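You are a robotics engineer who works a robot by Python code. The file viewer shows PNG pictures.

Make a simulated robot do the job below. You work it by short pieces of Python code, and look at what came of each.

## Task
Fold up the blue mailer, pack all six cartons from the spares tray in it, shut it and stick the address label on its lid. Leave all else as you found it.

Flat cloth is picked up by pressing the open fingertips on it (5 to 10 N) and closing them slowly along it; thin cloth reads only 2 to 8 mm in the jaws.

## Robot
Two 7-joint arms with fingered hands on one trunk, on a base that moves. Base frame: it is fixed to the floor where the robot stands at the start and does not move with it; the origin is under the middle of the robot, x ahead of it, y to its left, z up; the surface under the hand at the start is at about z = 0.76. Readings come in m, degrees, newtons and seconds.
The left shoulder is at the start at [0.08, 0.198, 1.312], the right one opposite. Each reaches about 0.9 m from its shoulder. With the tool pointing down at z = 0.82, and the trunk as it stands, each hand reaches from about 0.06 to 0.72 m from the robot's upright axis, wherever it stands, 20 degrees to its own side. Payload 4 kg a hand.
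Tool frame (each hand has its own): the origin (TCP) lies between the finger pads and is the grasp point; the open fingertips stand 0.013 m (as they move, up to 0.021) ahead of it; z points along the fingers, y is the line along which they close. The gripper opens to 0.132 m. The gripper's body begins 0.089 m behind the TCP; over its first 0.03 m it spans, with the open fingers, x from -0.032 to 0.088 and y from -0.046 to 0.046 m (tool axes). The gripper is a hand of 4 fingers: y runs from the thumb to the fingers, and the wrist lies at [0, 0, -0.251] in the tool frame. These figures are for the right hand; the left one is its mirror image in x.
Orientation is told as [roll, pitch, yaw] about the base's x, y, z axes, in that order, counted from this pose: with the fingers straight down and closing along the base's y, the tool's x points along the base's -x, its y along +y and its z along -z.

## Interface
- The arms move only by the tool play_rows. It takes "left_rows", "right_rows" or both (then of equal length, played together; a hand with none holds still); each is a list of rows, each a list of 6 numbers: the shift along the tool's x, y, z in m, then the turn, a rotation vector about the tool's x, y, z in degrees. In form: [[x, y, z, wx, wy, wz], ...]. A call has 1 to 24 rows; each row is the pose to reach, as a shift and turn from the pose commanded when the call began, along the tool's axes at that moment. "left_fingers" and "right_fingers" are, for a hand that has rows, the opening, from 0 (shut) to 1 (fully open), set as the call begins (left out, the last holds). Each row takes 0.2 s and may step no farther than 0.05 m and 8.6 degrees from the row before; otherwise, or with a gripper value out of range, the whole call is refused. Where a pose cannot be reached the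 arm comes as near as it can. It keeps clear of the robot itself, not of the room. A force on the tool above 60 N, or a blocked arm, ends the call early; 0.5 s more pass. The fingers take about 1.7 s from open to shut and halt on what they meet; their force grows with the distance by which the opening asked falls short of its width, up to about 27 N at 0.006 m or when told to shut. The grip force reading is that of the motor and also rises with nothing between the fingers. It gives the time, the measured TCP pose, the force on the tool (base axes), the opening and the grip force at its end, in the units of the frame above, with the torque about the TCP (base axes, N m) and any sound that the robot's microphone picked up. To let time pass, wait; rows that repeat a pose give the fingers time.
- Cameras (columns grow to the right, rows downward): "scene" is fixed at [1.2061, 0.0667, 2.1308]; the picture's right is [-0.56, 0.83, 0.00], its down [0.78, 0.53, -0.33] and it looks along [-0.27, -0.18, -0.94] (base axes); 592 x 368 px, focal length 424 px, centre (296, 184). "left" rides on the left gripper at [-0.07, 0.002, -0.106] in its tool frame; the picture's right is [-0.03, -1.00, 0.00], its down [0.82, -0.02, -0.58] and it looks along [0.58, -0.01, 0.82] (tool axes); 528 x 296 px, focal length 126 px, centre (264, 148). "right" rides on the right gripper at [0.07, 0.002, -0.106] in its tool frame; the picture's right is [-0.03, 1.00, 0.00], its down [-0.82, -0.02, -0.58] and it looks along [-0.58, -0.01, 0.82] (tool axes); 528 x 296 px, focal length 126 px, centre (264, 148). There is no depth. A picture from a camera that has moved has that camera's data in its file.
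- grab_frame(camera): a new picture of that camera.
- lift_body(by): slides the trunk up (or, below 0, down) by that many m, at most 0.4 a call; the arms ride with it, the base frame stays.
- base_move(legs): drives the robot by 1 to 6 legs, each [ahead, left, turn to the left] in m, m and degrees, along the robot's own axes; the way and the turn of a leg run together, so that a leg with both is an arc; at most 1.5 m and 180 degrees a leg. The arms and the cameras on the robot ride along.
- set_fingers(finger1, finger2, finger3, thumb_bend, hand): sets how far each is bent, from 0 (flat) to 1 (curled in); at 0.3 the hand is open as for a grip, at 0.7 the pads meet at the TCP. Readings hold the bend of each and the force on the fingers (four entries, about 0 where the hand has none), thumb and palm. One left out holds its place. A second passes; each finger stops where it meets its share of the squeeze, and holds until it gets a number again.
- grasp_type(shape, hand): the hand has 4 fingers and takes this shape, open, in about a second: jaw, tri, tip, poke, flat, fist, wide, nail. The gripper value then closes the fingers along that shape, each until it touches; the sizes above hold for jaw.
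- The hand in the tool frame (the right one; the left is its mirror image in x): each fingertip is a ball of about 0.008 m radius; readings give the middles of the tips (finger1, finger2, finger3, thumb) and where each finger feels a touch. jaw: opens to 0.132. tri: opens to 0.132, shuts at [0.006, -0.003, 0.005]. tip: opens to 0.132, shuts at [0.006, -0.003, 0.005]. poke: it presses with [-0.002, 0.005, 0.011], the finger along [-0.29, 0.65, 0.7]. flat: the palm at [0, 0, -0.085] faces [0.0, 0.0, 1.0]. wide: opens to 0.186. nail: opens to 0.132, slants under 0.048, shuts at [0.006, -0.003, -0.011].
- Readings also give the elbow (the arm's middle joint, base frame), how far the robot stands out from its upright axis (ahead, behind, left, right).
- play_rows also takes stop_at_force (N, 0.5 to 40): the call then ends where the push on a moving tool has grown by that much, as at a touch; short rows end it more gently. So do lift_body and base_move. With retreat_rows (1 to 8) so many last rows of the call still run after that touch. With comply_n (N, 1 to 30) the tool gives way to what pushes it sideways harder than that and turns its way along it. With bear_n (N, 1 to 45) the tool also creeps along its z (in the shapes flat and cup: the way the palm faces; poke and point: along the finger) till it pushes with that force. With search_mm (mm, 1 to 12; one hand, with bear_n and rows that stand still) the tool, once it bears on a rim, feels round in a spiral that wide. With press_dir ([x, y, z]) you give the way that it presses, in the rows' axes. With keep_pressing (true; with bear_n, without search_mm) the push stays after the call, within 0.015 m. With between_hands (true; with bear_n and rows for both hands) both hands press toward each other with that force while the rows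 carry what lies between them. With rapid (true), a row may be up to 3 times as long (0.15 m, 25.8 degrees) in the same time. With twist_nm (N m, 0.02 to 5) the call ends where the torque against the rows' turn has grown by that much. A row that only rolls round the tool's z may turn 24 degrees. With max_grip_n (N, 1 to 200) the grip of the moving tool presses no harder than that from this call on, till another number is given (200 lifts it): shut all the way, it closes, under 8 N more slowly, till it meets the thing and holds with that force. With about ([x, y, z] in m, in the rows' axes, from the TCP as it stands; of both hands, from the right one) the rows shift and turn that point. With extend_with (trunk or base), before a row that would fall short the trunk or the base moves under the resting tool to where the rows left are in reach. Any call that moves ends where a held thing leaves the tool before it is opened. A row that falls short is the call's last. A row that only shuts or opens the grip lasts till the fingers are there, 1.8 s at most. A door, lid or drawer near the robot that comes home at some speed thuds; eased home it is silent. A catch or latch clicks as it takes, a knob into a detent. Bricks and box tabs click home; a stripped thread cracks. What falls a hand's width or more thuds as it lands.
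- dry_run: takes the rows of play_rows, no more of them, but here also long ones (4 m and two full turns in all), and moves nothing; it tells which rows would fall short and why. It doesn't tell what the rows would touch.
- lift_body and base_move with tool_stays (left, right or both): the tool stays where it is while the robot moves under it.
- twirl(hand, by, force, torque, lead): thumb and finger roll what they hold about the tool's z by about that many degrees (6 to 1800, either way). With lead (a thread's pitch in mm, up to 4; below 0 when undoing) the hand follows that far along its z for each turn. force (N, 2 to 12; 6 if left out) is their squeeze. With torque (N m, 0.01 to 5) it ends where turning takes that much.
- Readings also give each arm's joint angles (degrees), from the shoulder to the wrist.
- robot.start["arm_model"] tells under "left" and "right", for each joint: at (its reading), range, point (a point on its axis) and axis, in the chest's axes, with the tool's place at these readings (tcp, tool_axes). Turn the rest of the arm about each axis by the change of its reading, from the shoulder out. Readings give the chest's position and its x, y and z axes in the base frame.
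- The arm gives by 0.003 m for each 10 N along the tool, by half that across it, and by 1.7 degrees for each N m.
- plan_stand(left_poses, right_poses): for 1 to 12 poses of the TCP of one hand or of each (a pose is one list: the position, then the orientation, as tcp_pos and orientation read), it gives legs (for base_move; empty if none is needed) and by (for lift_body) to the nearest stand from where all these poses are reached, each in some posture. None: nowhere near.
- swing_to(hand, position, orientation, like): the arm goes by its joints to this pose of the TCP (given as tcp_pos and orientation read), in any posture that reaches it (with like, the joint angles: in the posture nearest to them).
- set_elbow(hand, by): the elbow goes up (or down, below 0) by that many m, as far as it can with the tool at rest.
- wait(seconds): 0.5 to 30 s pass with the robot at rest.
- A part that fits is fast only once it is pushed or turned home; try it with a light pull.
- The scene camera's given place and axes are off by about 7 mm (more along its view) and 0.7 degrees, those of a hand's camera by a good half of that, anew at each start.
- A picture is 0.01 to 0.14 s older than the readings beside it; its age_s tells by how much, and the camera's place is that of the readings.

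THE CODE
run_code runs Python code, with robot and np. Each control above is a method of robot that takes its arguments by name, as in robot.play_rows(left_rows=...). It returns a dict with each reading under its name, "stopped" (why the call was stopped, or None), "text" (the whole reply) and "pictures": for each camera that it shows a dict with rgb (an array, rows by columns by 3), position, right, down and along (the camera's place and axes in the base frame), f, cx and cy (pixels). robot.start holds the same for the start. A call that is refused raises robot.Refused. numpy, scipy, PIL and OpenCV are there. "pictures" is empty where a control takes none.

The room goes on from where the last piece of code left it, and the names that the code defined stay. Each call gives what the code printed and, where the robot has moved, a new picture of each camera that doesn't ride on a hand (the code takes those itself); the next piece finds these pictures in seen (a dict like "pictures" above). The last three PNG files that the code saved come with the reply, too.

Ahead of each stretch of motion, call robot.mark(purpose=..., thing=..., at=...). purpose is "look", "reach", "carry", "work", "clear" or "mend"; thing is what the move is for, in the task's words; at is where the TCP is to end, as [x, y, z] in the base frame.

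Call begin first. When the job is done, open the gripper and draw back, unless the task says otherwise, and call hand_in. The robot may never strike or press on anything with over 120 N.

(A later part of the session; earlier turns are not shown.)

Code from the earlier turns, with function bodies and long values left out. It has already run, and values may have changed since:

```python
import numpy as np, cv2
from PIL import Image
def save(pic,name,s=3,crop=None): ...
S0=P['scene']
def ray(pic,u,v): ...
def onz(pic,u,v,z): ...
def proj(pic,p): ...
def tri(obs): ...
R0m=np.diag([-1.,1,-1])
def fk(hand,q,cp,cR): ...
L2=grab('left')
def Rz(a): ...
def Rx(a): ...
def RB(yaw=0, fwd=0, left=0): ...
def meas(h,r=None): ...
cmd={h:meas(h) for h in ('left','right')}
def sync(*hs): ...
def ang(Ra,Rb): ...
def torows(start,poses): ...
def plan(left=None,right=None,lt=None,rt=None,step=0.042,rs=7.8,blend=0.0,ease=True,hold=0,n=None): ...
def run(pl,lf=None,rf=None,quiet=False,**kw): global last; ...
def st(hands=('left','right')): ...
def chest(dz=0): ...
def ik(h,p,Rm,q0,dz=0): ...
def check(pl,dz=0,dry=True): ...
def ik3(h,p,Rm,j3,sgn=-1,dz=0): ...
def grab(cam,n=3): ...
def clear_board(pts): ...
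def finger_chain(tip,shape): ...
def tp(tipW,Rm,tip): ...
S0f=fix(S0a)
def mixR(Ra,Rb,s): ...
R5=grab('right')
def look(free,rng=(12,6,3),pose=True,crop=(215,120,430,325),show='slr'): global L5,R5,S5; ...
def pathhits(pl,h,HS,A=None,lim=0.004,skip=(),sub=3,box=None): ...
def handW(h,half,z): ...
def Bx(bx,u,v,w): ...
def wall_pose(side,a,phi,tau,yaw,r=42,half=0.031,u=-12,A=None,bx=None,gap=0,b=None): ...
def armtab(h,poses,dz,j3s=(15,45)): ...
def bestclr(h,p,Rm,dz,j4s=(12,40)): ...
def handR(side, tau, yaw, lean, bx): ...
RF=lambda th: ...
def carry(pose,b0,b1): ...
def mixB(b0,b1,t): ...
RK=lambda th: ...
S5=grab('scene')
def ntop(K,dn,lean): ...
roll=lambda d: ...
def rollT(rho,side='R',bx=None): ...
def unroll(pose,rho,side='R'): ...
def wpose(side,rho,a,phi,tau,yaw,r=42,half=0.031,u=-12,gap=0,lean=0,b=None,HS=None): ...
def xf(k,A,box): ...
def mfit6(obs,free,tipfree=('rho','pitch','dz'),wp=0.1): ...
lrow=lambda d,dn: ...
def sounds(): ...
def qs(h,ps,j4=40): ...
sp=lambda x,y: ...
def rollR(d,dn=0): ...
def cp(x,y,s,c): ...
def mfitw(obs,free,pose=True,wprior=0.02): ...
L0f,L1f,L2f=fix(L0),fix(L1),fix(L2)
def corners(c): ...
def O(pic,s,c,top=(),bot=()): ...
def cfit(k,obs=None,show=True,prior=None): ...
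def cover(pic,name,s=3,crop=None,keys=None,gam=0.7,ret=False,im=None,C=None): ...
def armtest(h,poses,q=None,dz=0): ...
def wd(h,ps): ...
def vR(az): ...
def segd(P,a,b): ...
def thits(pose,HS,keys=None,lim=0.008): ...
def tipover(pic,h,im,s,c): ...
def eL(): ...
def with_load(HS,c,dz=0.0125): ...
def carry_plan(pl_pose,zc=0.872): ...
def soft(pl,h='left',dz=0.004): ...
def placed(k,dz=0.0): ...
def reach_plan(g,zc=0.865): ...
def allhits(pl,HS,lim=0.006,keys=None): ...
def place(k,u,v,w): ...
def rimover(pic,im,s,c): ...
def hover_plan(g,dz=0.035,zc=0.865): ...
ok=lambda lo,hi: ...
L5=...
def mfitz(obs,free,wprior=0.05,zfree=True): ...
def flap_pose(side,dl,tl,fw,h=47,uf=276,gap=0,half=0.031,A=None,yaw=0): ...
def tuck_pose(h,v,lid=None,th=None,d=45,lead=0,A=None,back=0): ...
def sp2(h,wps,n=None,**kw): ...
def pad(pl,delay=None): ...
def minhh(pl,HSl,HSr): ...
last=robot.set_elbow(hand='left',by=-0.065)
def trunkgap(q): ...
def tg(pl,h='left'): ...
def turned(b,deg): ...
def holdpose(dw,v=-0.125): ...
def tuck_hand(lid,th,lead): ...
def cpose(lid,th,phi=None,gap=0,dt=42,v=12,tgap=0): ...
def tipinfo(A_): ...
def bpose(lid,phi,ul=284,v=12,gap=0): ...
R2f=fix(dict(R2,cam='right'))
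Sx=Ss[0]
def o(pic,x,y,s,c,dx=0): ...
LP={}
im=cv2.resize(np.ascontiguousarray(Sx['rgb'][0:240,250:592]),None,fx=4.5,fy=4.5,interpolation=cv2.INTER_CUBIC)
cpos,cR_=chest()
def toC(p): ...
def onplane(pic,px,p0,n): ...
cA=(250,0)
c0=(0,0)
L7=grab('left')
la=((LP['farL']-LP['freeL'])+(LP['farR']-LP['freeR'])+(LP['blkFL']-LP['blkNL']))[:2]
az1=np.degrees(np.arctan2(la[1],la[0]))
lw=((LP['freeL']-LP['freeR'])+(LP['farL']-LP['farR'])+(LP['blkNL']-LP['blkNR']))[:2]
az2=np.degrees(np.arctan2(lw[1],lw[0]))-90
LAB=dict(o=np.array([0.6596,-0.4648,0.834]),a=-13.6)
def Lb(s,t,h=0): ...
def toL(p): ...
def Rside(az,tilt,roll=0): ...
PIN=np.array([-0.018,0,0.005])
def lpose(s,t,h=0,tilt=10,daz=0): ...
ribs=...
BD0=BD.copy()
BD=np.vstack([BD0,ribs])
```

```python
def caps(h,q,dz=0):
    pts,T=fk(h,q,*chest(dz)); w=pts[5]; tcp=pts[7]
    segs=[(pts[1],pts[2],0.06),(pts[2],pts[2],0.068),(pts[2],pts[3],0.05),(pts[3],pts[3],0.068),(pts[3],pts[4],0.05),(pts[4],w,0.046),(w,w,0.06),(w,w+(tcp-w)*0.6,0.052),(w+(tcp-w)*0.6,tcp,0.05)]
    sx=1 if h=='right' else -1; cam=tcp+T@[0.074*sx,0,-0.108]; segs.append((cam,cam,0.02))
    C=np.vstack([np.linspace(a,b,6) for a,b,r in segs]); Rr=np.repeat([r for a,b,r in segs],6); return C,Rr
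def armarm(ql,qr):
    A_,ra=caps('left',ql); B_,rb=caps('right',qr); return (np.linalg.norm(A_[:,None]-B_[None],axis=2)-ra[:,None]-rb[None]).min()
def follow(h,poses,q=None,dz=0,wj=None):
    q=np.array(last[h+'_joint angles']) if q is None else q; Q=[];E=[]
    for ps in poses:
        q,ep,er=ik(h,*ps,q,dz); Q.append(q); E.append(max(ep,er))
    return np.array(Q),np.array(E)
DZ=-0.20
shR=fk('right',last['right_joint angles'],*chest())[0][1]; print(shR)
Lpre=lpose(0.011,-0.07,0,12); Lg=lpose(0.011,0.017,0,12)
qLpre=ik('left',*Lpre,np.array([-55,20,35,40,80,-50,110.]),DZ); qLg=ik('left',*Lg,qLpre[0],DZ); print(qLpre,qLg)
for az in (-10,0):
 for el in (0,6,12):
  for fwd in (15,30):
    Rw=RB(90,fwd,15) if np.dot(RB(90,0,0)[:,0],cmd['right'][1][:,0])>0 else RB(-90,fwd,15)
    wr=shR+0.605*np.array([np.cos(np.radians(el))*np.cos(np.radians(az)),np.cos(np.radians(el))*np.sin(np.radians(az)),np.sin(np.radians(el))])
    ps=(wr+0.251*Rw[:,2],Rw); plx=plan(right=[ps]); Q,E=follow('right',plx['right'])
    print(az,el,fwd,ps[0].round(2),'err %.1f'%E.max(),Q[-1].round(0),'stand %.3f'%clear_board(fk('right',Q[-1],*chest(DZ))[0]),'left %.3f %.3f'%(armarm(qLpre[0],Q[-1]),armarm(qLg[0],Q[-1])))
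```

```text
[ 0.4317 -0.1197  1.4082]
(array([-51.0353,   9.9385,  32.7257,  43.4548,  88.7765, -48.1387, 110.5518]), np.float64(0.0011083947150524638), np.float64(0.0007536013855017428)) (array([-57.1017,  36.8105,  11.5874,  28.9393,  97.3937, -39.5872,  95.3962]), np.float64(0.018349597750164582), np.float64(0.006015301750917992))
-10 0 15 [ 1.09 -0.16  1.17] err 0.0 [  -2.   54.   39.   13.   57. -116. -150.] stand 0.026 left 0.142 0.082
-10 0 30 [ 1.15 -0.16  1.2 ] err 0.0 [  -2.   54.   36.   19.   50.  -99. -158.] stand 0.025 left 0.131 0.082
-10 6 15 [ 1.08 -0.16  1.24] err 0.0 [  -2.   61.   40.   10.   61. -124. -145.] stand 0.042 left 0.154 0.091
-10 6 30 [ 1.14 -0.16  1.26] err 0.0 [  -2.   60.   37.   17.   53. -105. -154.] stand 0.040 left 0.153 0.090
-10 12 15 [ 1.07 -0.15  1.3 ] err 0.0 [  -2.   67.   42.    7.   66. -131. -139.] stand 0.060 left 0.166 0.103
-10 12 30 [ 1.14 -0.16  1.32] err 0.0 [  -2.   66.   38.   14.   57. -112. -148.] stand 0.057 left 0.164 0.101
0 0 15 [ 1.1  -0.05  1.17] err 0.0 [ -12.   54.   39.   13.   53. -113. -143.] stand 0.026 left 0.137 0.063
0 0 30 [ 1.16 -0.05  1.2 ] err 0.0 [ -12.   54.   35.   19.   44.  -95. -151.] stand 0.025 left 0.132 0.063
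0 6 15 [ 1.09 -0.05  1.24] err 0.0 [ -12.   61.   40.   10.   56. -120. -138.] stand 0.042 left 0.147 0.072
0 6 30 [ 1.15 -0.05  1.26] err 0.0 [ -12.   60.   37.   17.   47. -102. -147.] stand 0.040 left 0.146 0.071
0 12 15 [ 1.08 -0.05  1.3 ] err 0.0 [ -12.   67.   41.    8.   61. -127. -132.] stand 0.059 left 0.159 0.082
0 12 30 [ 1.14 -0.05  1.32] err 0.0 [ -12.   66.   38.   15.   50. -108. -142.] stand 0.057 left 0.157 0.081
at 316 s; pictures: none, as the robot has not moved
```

```python
pL,RL=cmd['left']; pR,RR=cmd['right']
pl=plan(left=[(pL+[0,0,0.06],RL)],right=[(pR+[0.01,-0.005,0.07],RR)],step=0.025)
check(pl,dry=False)
robot.mark(purpose='clear',thing='mailer lid',at=list(pl['left'][-1][0]))
run(pl)
look(None)
im=cv2.resize(np.ascontiguousarray(R5['rgb'][60:230,170:360]),None,fx=7,fy=7,interpolation=cv2.INTER_CUBIC); im=(255*(im/255.)**0.6).astype(np.uint8); Image.fromarray(im).save('r.png')
```

```text
left 3 rows; ik err [0.001 0.    0.223] q end [ -24.  -35.   83.   44.   34. -110.   76.]
right 3 rows; ik err [0.001 0.    0.097] q end [  -4.    6.   57.   27.   57. -113. -155.]
t 317.5 stopped: None | chest z 1.408 |  []
  left B [-0.0722  0.0107  0.1448] err mm [-0.1 -1.  -1.2] 0.1deg F_B [-0.1  0.5 -0.2] open 0.0456 gf 0.1 ff [0.0, 0.1, 0.0, 0.0, 0.0, 0.0] q [-24.4, -36.4, 83.7, 44.6, 33.9, -109.7, 76.2]
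  right B [ 0.0098 -0.1478  0.1443] err mm [ -2.2  -0.4 -10.8] 0.9deg F_B [ 0.1  0.5 -0.3] open 0.0987 gf 0.1 ff [0.1, 0.1, 0.0, 0.1, 0.0, 0.0] q [-4.9, 4.6, 56.0, 27.7, 56.3, -112.8, -154.9]
  board clearance 0.108
at 318 s; pictures: scene, s.png, l.png, r.png
```

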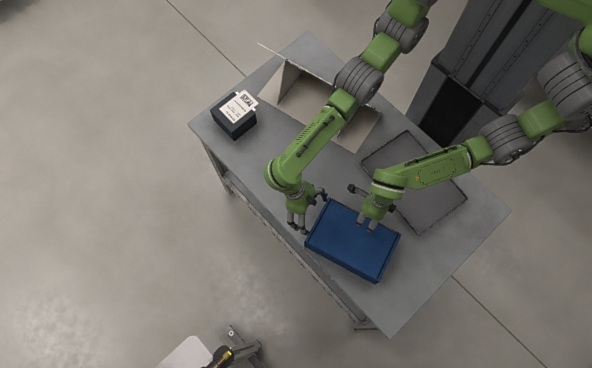

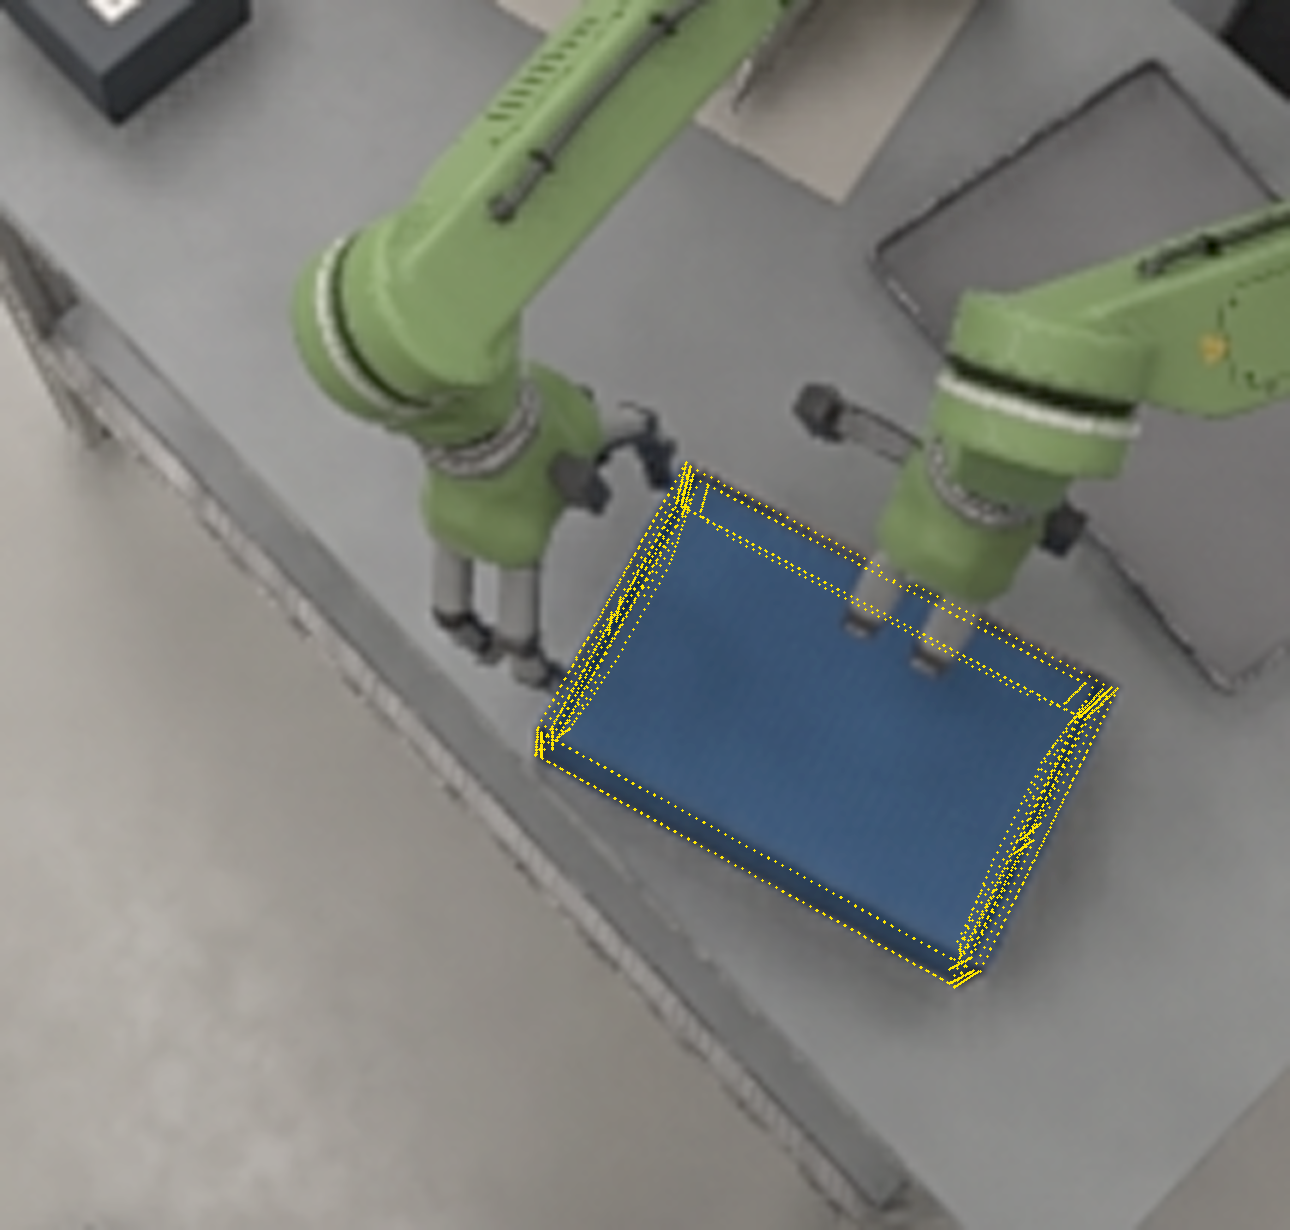

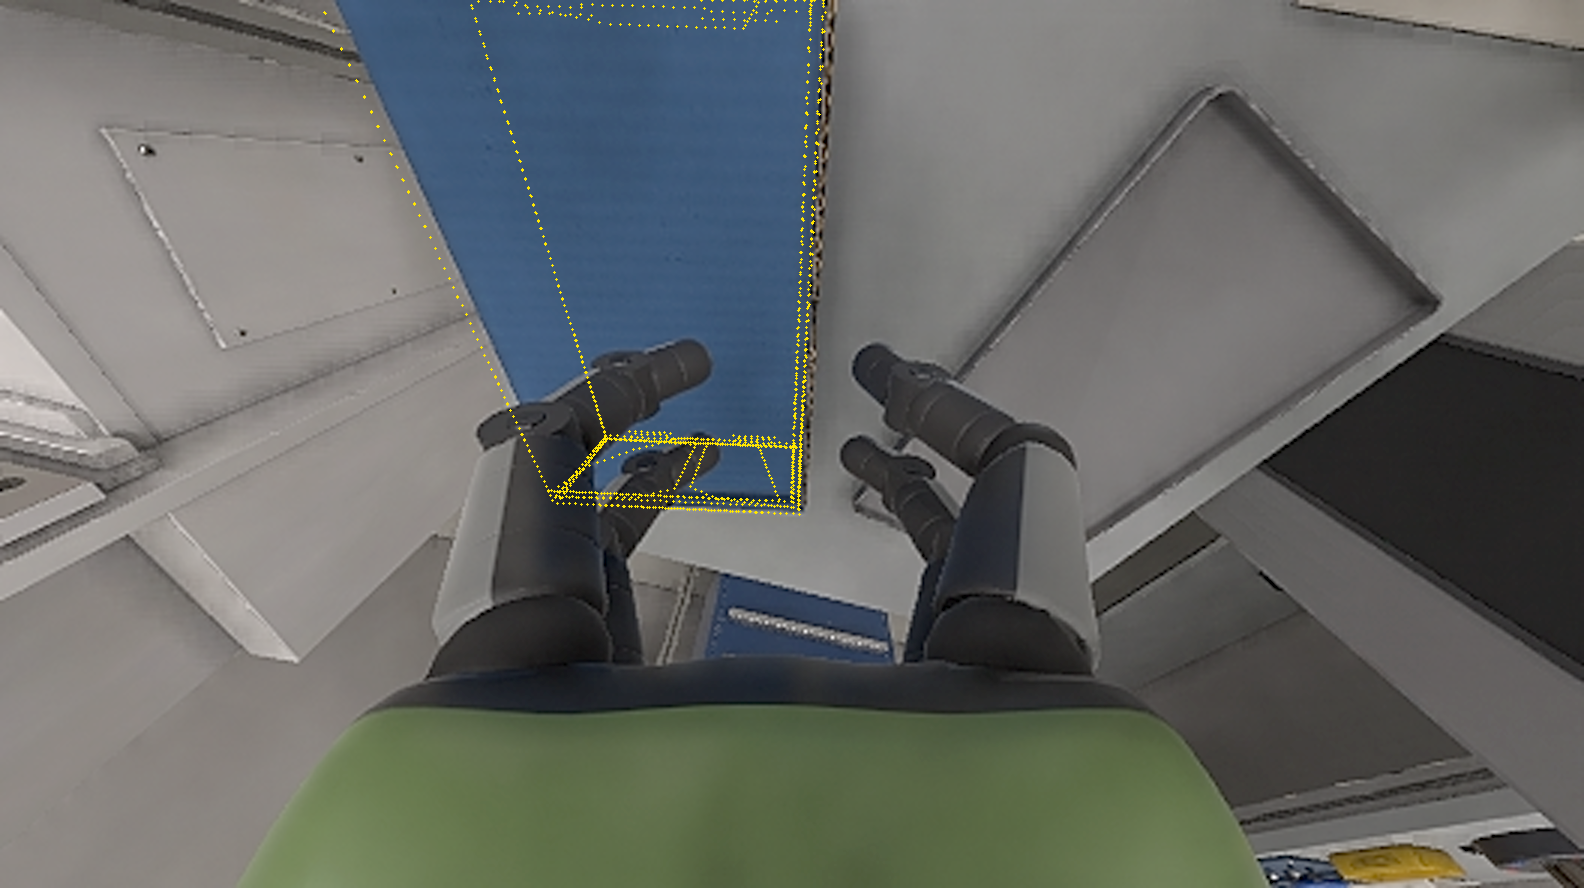

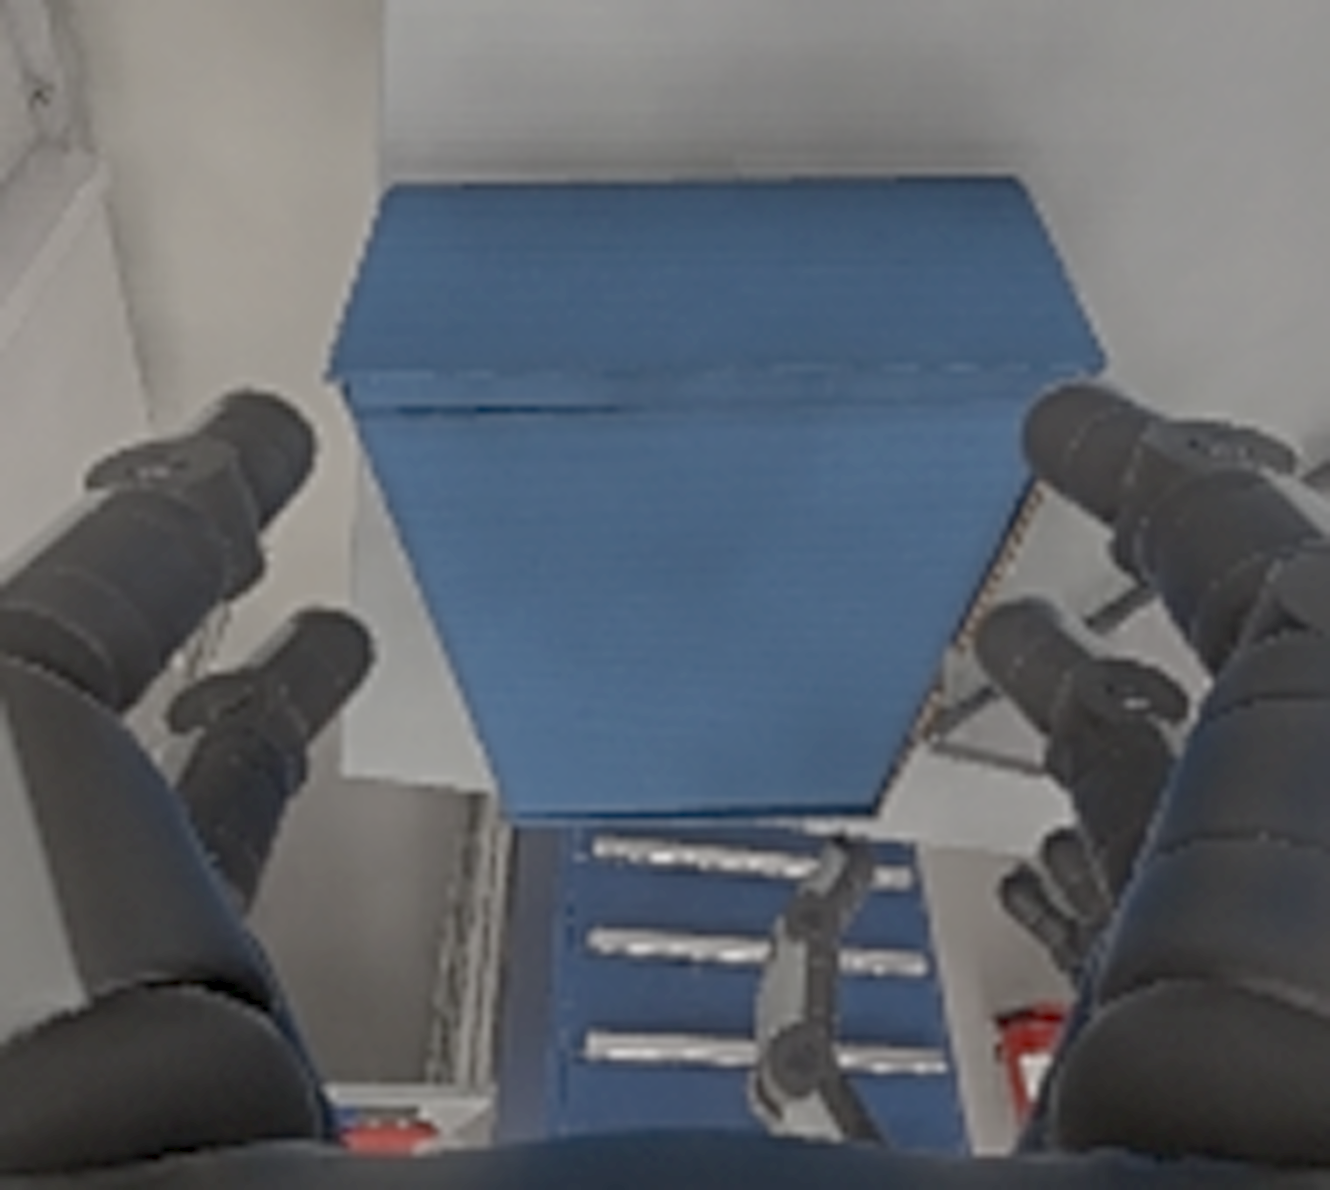

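```python
Sc,Lc_,Rc_=S5,L5,R5
sync('right')
az,el,fwd=-8,12,25
Rw=RB(90,fwd,15) if np.dot(RB(90,0,0)[:,0],cmd['right'][1][:,0])>0 else RB(-90,fwd,15)
wr=shR+0.607*np.array([np.cos(np.radians(el))*np.cos(np.radians(az)),np.cos(np.radians(el))*np.sin(np.radians(az)),np.sin(np.radians(el))])
Rwait=(wr+0.251*Rw[:,2],Rw)
Rmid_=(0.5*(cmd['right'][0]+Rwait[0])+[0.035,0,-0.015],mixR(cmd['right'][1],Rw,0.5))
Lup=(Lpre[0]+[0,0,-DZ],Lpre[1])
print(ang(cmd['left'][1],Lup[1]),Lup[0],Rwait[0])
def wristpath(a,b,n,lift=0.0,ts=None):
    wa=a[0]-0.251*a[1][:,2]; wb=b[0]-0.251*b[1][:,2]; out=[]
    for t in np.linspace(0,1,n+1)[1:]:
        Rm=mixR(a[1],b[1],t); out.append((wa*(1-t)+wb*t+0.251*Rm[:,2]+[0,0,lift*np.sin(np.pi*t)],Rm))
    return out
plr=plan(right=[Rmid_,Rwait],blend=0.05)
pll=plan(left=wristpath(cmd['left'],Lup,8,0.03))
for delay in (2,4):
    pl=pad({**pll,**plr},{'left':delay})
    QL,EL=follow('left',pl['left']); QR,ER=follow('right',pl['right'])
    print(delay,len(QL),EL.max(),ER.max())
    for i in range(len(QL)):
        print(i,pl['left'][i][0].round(2),QL[i].round(0),pl['right'][i][0].round(2),'arm-arm %.3f'%armarm(QL[i],QR[i]),'stand %.3f %.3f'%(clear_board(fk('left',QL[i],*chest())[0]),clear_board(fk('right',QR[i],*chest())[0])))
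print(pathhits(pl,'left',handW('left',0.031,0.005),lim=0.03))
```

```text
103.26127316407334 [ 0.6704 -0.3904  1.035 ] [ 1.1207 -0.1352  1.3146]
2 17 0.0019927262641371295 0.0020044240972743516
0 [0.81 0.06 0.91] [ -24.  -36.   83.   44.   34. -110.   76.] [ 0.92 -0.1   0.92] arm-arm 0.081 stand 0.224 0.119
1 [0.81 0.06 0.91] [ -24.  -36.   83.   44.   34. -110.   76.] [ 0.94 -0.1   0.96] arm-arm 0.093 stand 0.224 0.137
2 [0.8  0.04 0.91] [ -26.  -35.   84.   42.   38. -110.   80.] [ 0.97 -0.1   0.99] arm-arm 0.108 stand 0.208 0.156
3 [0.77 0.01 0.91] [ -28.  -34.   86.   39.   44. -110.   87.] [ 0.99 -0.11  1.02] arm-arm 0.098 stand 0.181 0.178
4 [ 0.75 -0.03  0.92] [ -30.  -33.   86.   37.   49. -109.   93.] [ 1.01 -0.11  1.05] arm-arm 0.092 stand 0.156 0.181
5 [ 0.73 -0.06  0.93] [ -32.  -31.   86.   35.   54. -107.   98.] [ 1.04 -0.11  1.08] arm-arm 0.092 stand 0.132 0.185
6 [ 0.71 -0.1   0.93] [ -35.  -29.   86.   33.   58. -104.  102.] [ 1.06 -0.12  1.12] arm-arm 0.089 stand 0.113 0.191
7 [ 0.7  -0.13  0.94] [ -37.  -26.   84.   31.   61. -100.  106.] [ 1.07 -0.12  1.15] arm-arm 0.092 stand 0.098 0.198
8 [ 0.68 -0.17  0.96] [-39. -24.  83.  30.  65. -94. 108.] [ 1.08 -0.12  1.19] arm-arm 0.100 stand 0.089 0.206
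9 [ 0.67 -0.2   0.97] [-41. -21.  80.  29.  68. -89. 110.] [ 1.09 -0.13  1.23] arm-arm 0.115 stand 0.081 0.218
10 [ 0.66 -0.24  0.98] [-42. -17.  77.  28.  71. -82. 111.] [ 1.1  -0.13  1.27] arm-arm 0.135 stand 0.074 0.233
11 [ 0.66 -0.27  0.99] [-44. -13.  73.  26.  74. -76. 112.] [ 1.12 -0.13  1.3 ] arm-arm 0.139 stand 0.070 0.248
12 [ 0.66 -0.3   1.  ] [-46. -10.  69.  25.  77. -69. 111.] [ 1.12 -0.14  1.31] arm-arm 0.145 stand 0.067 0.257
13 [ 0.66 -0.33  1.01] [-48.  -5.  64.  25.  81. -62. 109.] [ 1.12 -0.14  1.31] arm-arm 0.149 stand 0.067 0.257
14 [ 0.66 -0.36  1.02] [-49.  -1.  59.  24.  86. -55. 106.] [ 1.12 -0.14  1.31] arm-arm 0.152 stand 0.067 0.257
15 [ 0.67 -0.38  1.03] [-50.   4.  53.  24.  92. -49. 103.] [ 1.12 -0.14  1.31] arm-arm 0.153 stand 0.069 0.257
16 [ 0.67 -0.39  1.04] [-51.   6.  50.  24.  95. -47. 101.] [ 1.12 -0.14  1.31] arm-arm 0.153 stand 0.070 0.257
4 19 0.0019927270948490532 0.0020044240972743516
0 [0.81 0.06 0.91] [ -24.  -36.   83.   44.   34. -110.   76.] [ 0.92 -0.1   0.92] arm-arm 0.081 stand 0.224 0.119
1 [0.81 0.06 0.91] [ -24.  -36.   83.   44.   34. -110.   76.] [ 0.94 -0.1   0.96] arm-arm 0.093 stand 0.224 0.137
2 [0.81 0.06 0.91] [ -24.  -36.   83.   44.   34. -110.   76.] [ 0.97 -0.1   0.99] arm-arm 0.109 stand 0.224 0.156
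3 [0.81 0.06 0.91] [ -24.  -36.   83.   44.   34. -110.   76.] [ 0.99 -0.11  1.02] arm-arm 0.123 stand 0.224 0.178
4 [0.8  0.04 0.91] [ -26.  -35.   84.   42.   38. -110.   80.] [ 1.01 -0.11  1.05] arm-arm 0.121 stand 0.208 0.181
5 [0.77 0.01 0.91] [ -28.  -34.   86.   39.   44. -110.   87.] [ 1.04 -0.11  1.08] arm-arm 0.118 stand 0.181 0.185
6 [ 0.75 -0.03  0.92] [ -30.  -33.   86.   37.   49. -109.   93.] [ 1.06 -0.12  1.12] arm-arm 0.112 stand 0.156 0.191
7 [ 0.73 -0.06  0.93] [ -32.  -31.   86.   35.   54. -107.   98.] [ 1.07 -0.12  1.15] arm-arm 0.112 stand 0.132 0.198
8 [ 0.71 -0.1   0.93] [ -35.  -29.   86.   33.   58. -104.  102.] [ 1.08 -0.12  1.19] arm-arm 0.115 stand 0.113 0.206
9 [ 0.7  -0.13  0.94] [ -37.  -26.   84.   31.   61. -100.  106.] [ 1.09 -0.13  1.23] arm-arm 0.124 stand 0.098 0.218
10 [ 0.68 -0.17  0.96] [-39. -24.  83.  30.  65. -94. 108.] [ 1.1  -0.13  1.27] arm-arm 0.139 stand 0.089 0.233
11 [ 0.67 -0.2   0.97] [-41. -21.  80.  29.  68. -89. 110.] [ 1.12 -0.13  1.3 ] arm-arm 0.143 stand 0.081 0.248
12 [ 0.66 -0.24  0.98] [-42. -17.  77.  28.  71. -82. 111.] [ 1.12 -0.14  1.31] arm-arm 0.144 stand 0.074 0.257
13 [ 0.66 -0.27  0.99] [-44. -13.  73.  26.  74. -76. 112.] [ 1.12 -0.14  1.31] arm-arm 0.144 stand 0.070 0.257
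14 [ 0.66 -0.3   1.  ] [-46. -10.  69.  25.  77. -69. 111.] [ 1.12 -0.14  1.31] arm-arm 0.145 stand 0.067 0.257
15 [ 0.66 -0.33  1.01] [-48.  -5.  64.  25.  81. -62. 109.] [ 1.12 -0.14  1.31] arm-arm 0.149 stand 0.067 0.257
16 [ 0.66 -0.36  1.02] [-49.  -1.  59.  24.  86. -55. 106.] [ 1.12 -0.14  1.31] arm-arm 0.152 stand 0.067 0.257
17 [ 0.67 -0.38  1.03] [-50.   4.  53.  24.  92. -49. 103.] [ 1.12 -0.14  1.31] arm-arm 0.153 stand 0.069 0.257
18 [ 0.67 -0.39  1.04] [-51.   6.  50.  24.  95. -47. 101.] [ 1.12 -0.14  1.31] arm-arm 0.153 stand 0.070 0.257
{}
at 318 s; pictures: none, as the robot has not moved
```

```python
pl=pad({**pll,**plr},{'left':2})
print(robot.dry_run(**{h+'_rows':torows(cmd[h],pl[h]) for h in pl})['text'])
robot.mark(purpose='reach',thing='address label',at=list(Lup[0]))
run(pl)
ql=np.array(last['left_joint angles']); qr=np.array(last['right_joint angles'])
print('arm-arm',armarm(ql,qr))
for dz in np.linspace(0,DZ,6): print(round(dz,2),'%.3f %.3f'%(clear_board(fk('left',ql,*chest(dz))[0]),clear_board(fk('right',qr,*chest(dz))[0])))
L8=grab('left'); R8=grab('right'); S8=grab('scene'); save(L8,'l.png',3); save(R8,'r.png',2)
```

```text
every row is in reach
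left fingertips at the last pose, as now bent (base frame): [[0.688, -0.394, 1.003], [0.653, -0.385, 1.004], [0.65, -0.397, 1.064], [0.686, -0.406, 1.064]]
right fingertips at the last pose, as now bent (base frame): [[1.07, -0.149, 1.282], [1.067, -0.114, 1.291], [1.173, -0.119, 1.337], [1.176, -0.154, 1.329]]
t 322.1 stopped: None | chest z 1.4085 |  []
  left B [-0.2489 -0.4257  0.275 ] err mm [-0.4 -1.2  1.5] 0.1deg F_B [-0.4  0.2  0. ] open 0.0456 gf 0.1 ff [0.0, 0.0, 0.0, 0.1, 0.2, 0.1] q [-51.3, 4.6, 52.1, 23.2, 95.5, -46.5, 100.5]
  right B [ 0.2209 -0.2075  0.5542] err mm [ 0.2 -1.5  1.1] 0.4deg F_B [ 0.1  0.4 -0.5] open 0.0987 gf 0.2 ff [0.0, 0.0, 0.1, 0.0, 0.1, 0.0] q [-3.7, 65.2, 41.7, 12.2, 58.8, -118.6, -142.9]
  board clearance 0.253
arm-arm 0.14810059561147448
0.0 0.069 0.253
-0.04 0.064 0.213
-0.08 0.071 0.173
-0.12 0.074 0.134
-0.16 0.089 0.094
-0.2 0.089 0.054
at 322 s; pictures: scene, l.png, r.png
```

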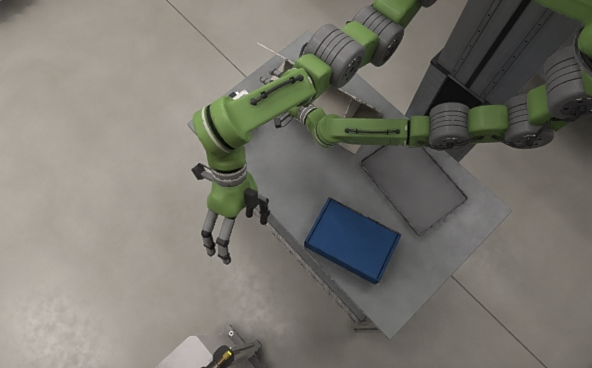

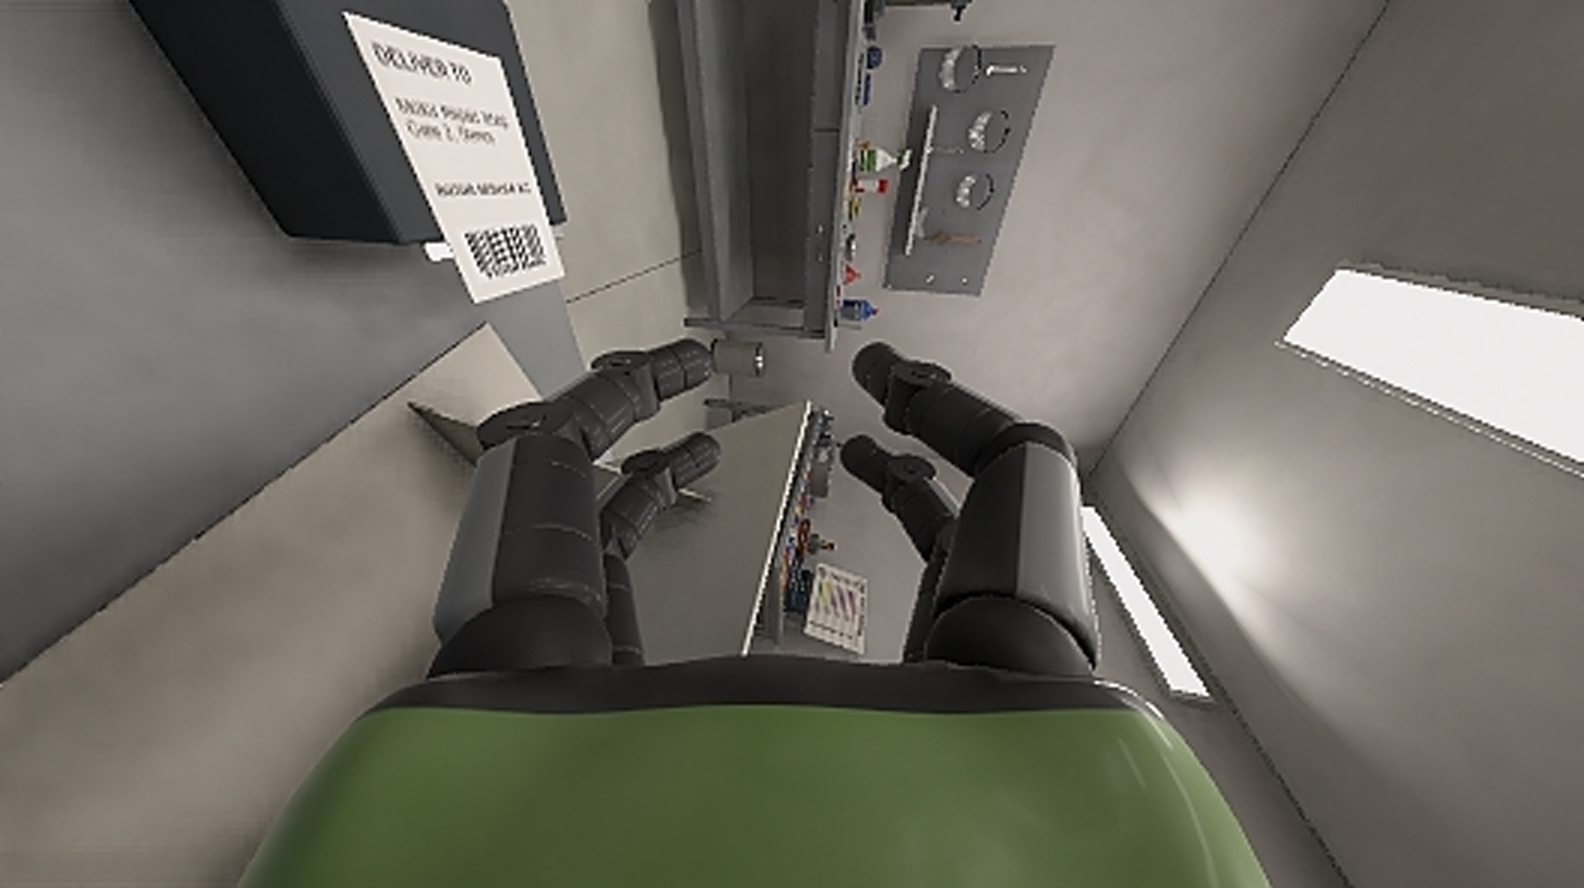

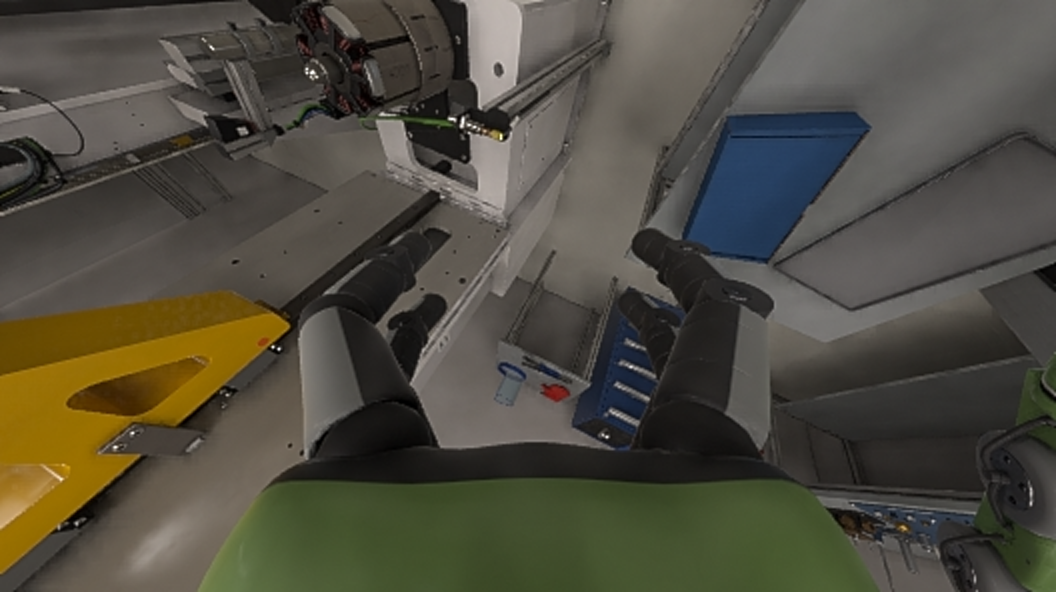

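```python
print('nozzle',tri([(S8,231,350),(R8,505/2,133/2)]))
def drawL(pic,name,s=6,crop=None,extra=(),gam=0.7):
    x0,y0,x1,y1=crop or (0,0,528,296)
    im=cv2.resize(np.ascontiguousarray(pic['rgb'][y0:y1,x0:x1]),None,fx=s,fy=s,interpolation=cv2.INTER_CUBIC); im=(255*(im/255.)**gam).astype(np.uint8)
    for P in [Lb(0,0),Lb(0,0.077),Lb(0.115,0),Lb(0.115,0.077),Lb(0.034,-0.019),Lb(0.034,0.096),Lb(0.034,-0.019,-0.074),np.array([0.597,-0.434,0.761]),np.array([0.568,-0.518,1.023])]+list(extra):
        if (P-pic['position'])@pic['along']>0.01:
            x,y=(proj(pic,P)-[x0,y0])*s; cv2.drawMarker(im,(int(x),int(y)),(255,0,0),cv2.MARKER_CROSS,12,1)
    Image.fromarray(im).save(name)
drawL(L8,'l.png',8,(85,0,285,145))
```

```text
nozzle (array([ 1.3462, -0.0608,  0.9231]), [array([-0.7,  0.2]), array([0.4, 0.4])])
at 322 s; pictures: l.png
```

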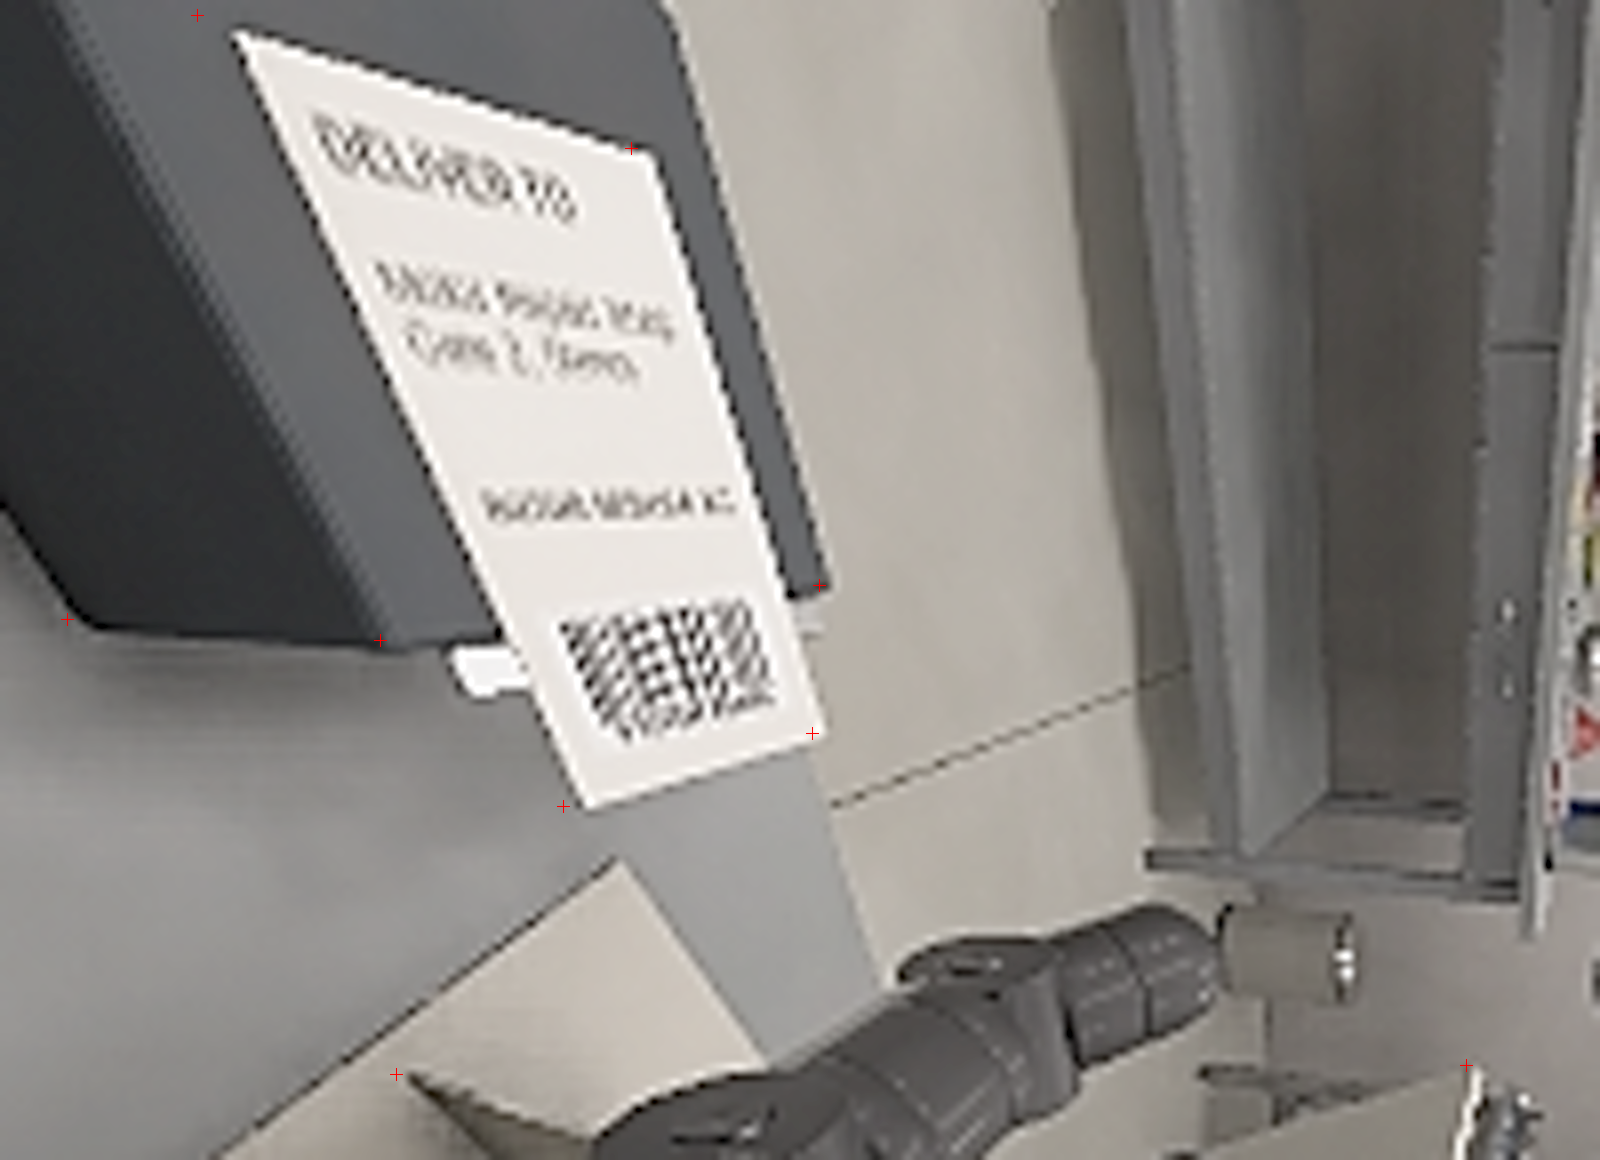

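```python
robot.mark(purpose='reach',thing='address label',at=list(Lpre[0]))
last=robot.lift_body(by=DZ); sync('left','right'); st()
ql=np.array(last['left_joint angles']); qr=np.array(last['right_joint angles'])
print('left stand',clear_board(fk('left',ql,*chest())[0]))
p,Rm=meas('left'); print(toL(p+Rm@PIN))
L9=grab('left'); R9=grab('right'); S9=grab('scene'); drawL(L9,'l.png',3); drawL(L9,'a.png',10,(210,30,330,160))
```

```text
t 324.9 stopped: None | chest z 1.2105 |  []
  left B [-0.2481 -0.4242  0.0745] err mm [0. 0. 0.] 0.0deg F_B [-1.3 -1.  -0.2] open 0.0456 gf 0.1 ff [0.0, 0.0, 0.0, 0.0, 0.0, 0.0] q [-51.3, 5.2, 48.2, 27.7, 94.2, -46.8, 102.4]
  right B [ 0.2197 -0.2066  0.3547] err mm [0. 0. 0.] 0.0deg F_B [-0.1  0.  -0.9] open 0.0987 gf 0.1 ff [0.1, 0.0, 0.1, 0.0, 0.1, 0.0] q [-3.8, 64.5, 37.3, 20.1, 61.2, -122.6, -139.7]
  board clearance 0.054
left stand 0.08719265035907478
[ 0.0113 -0.0704  0.001 ]
at 325 s; pictures: scene, l.png, a.png
```

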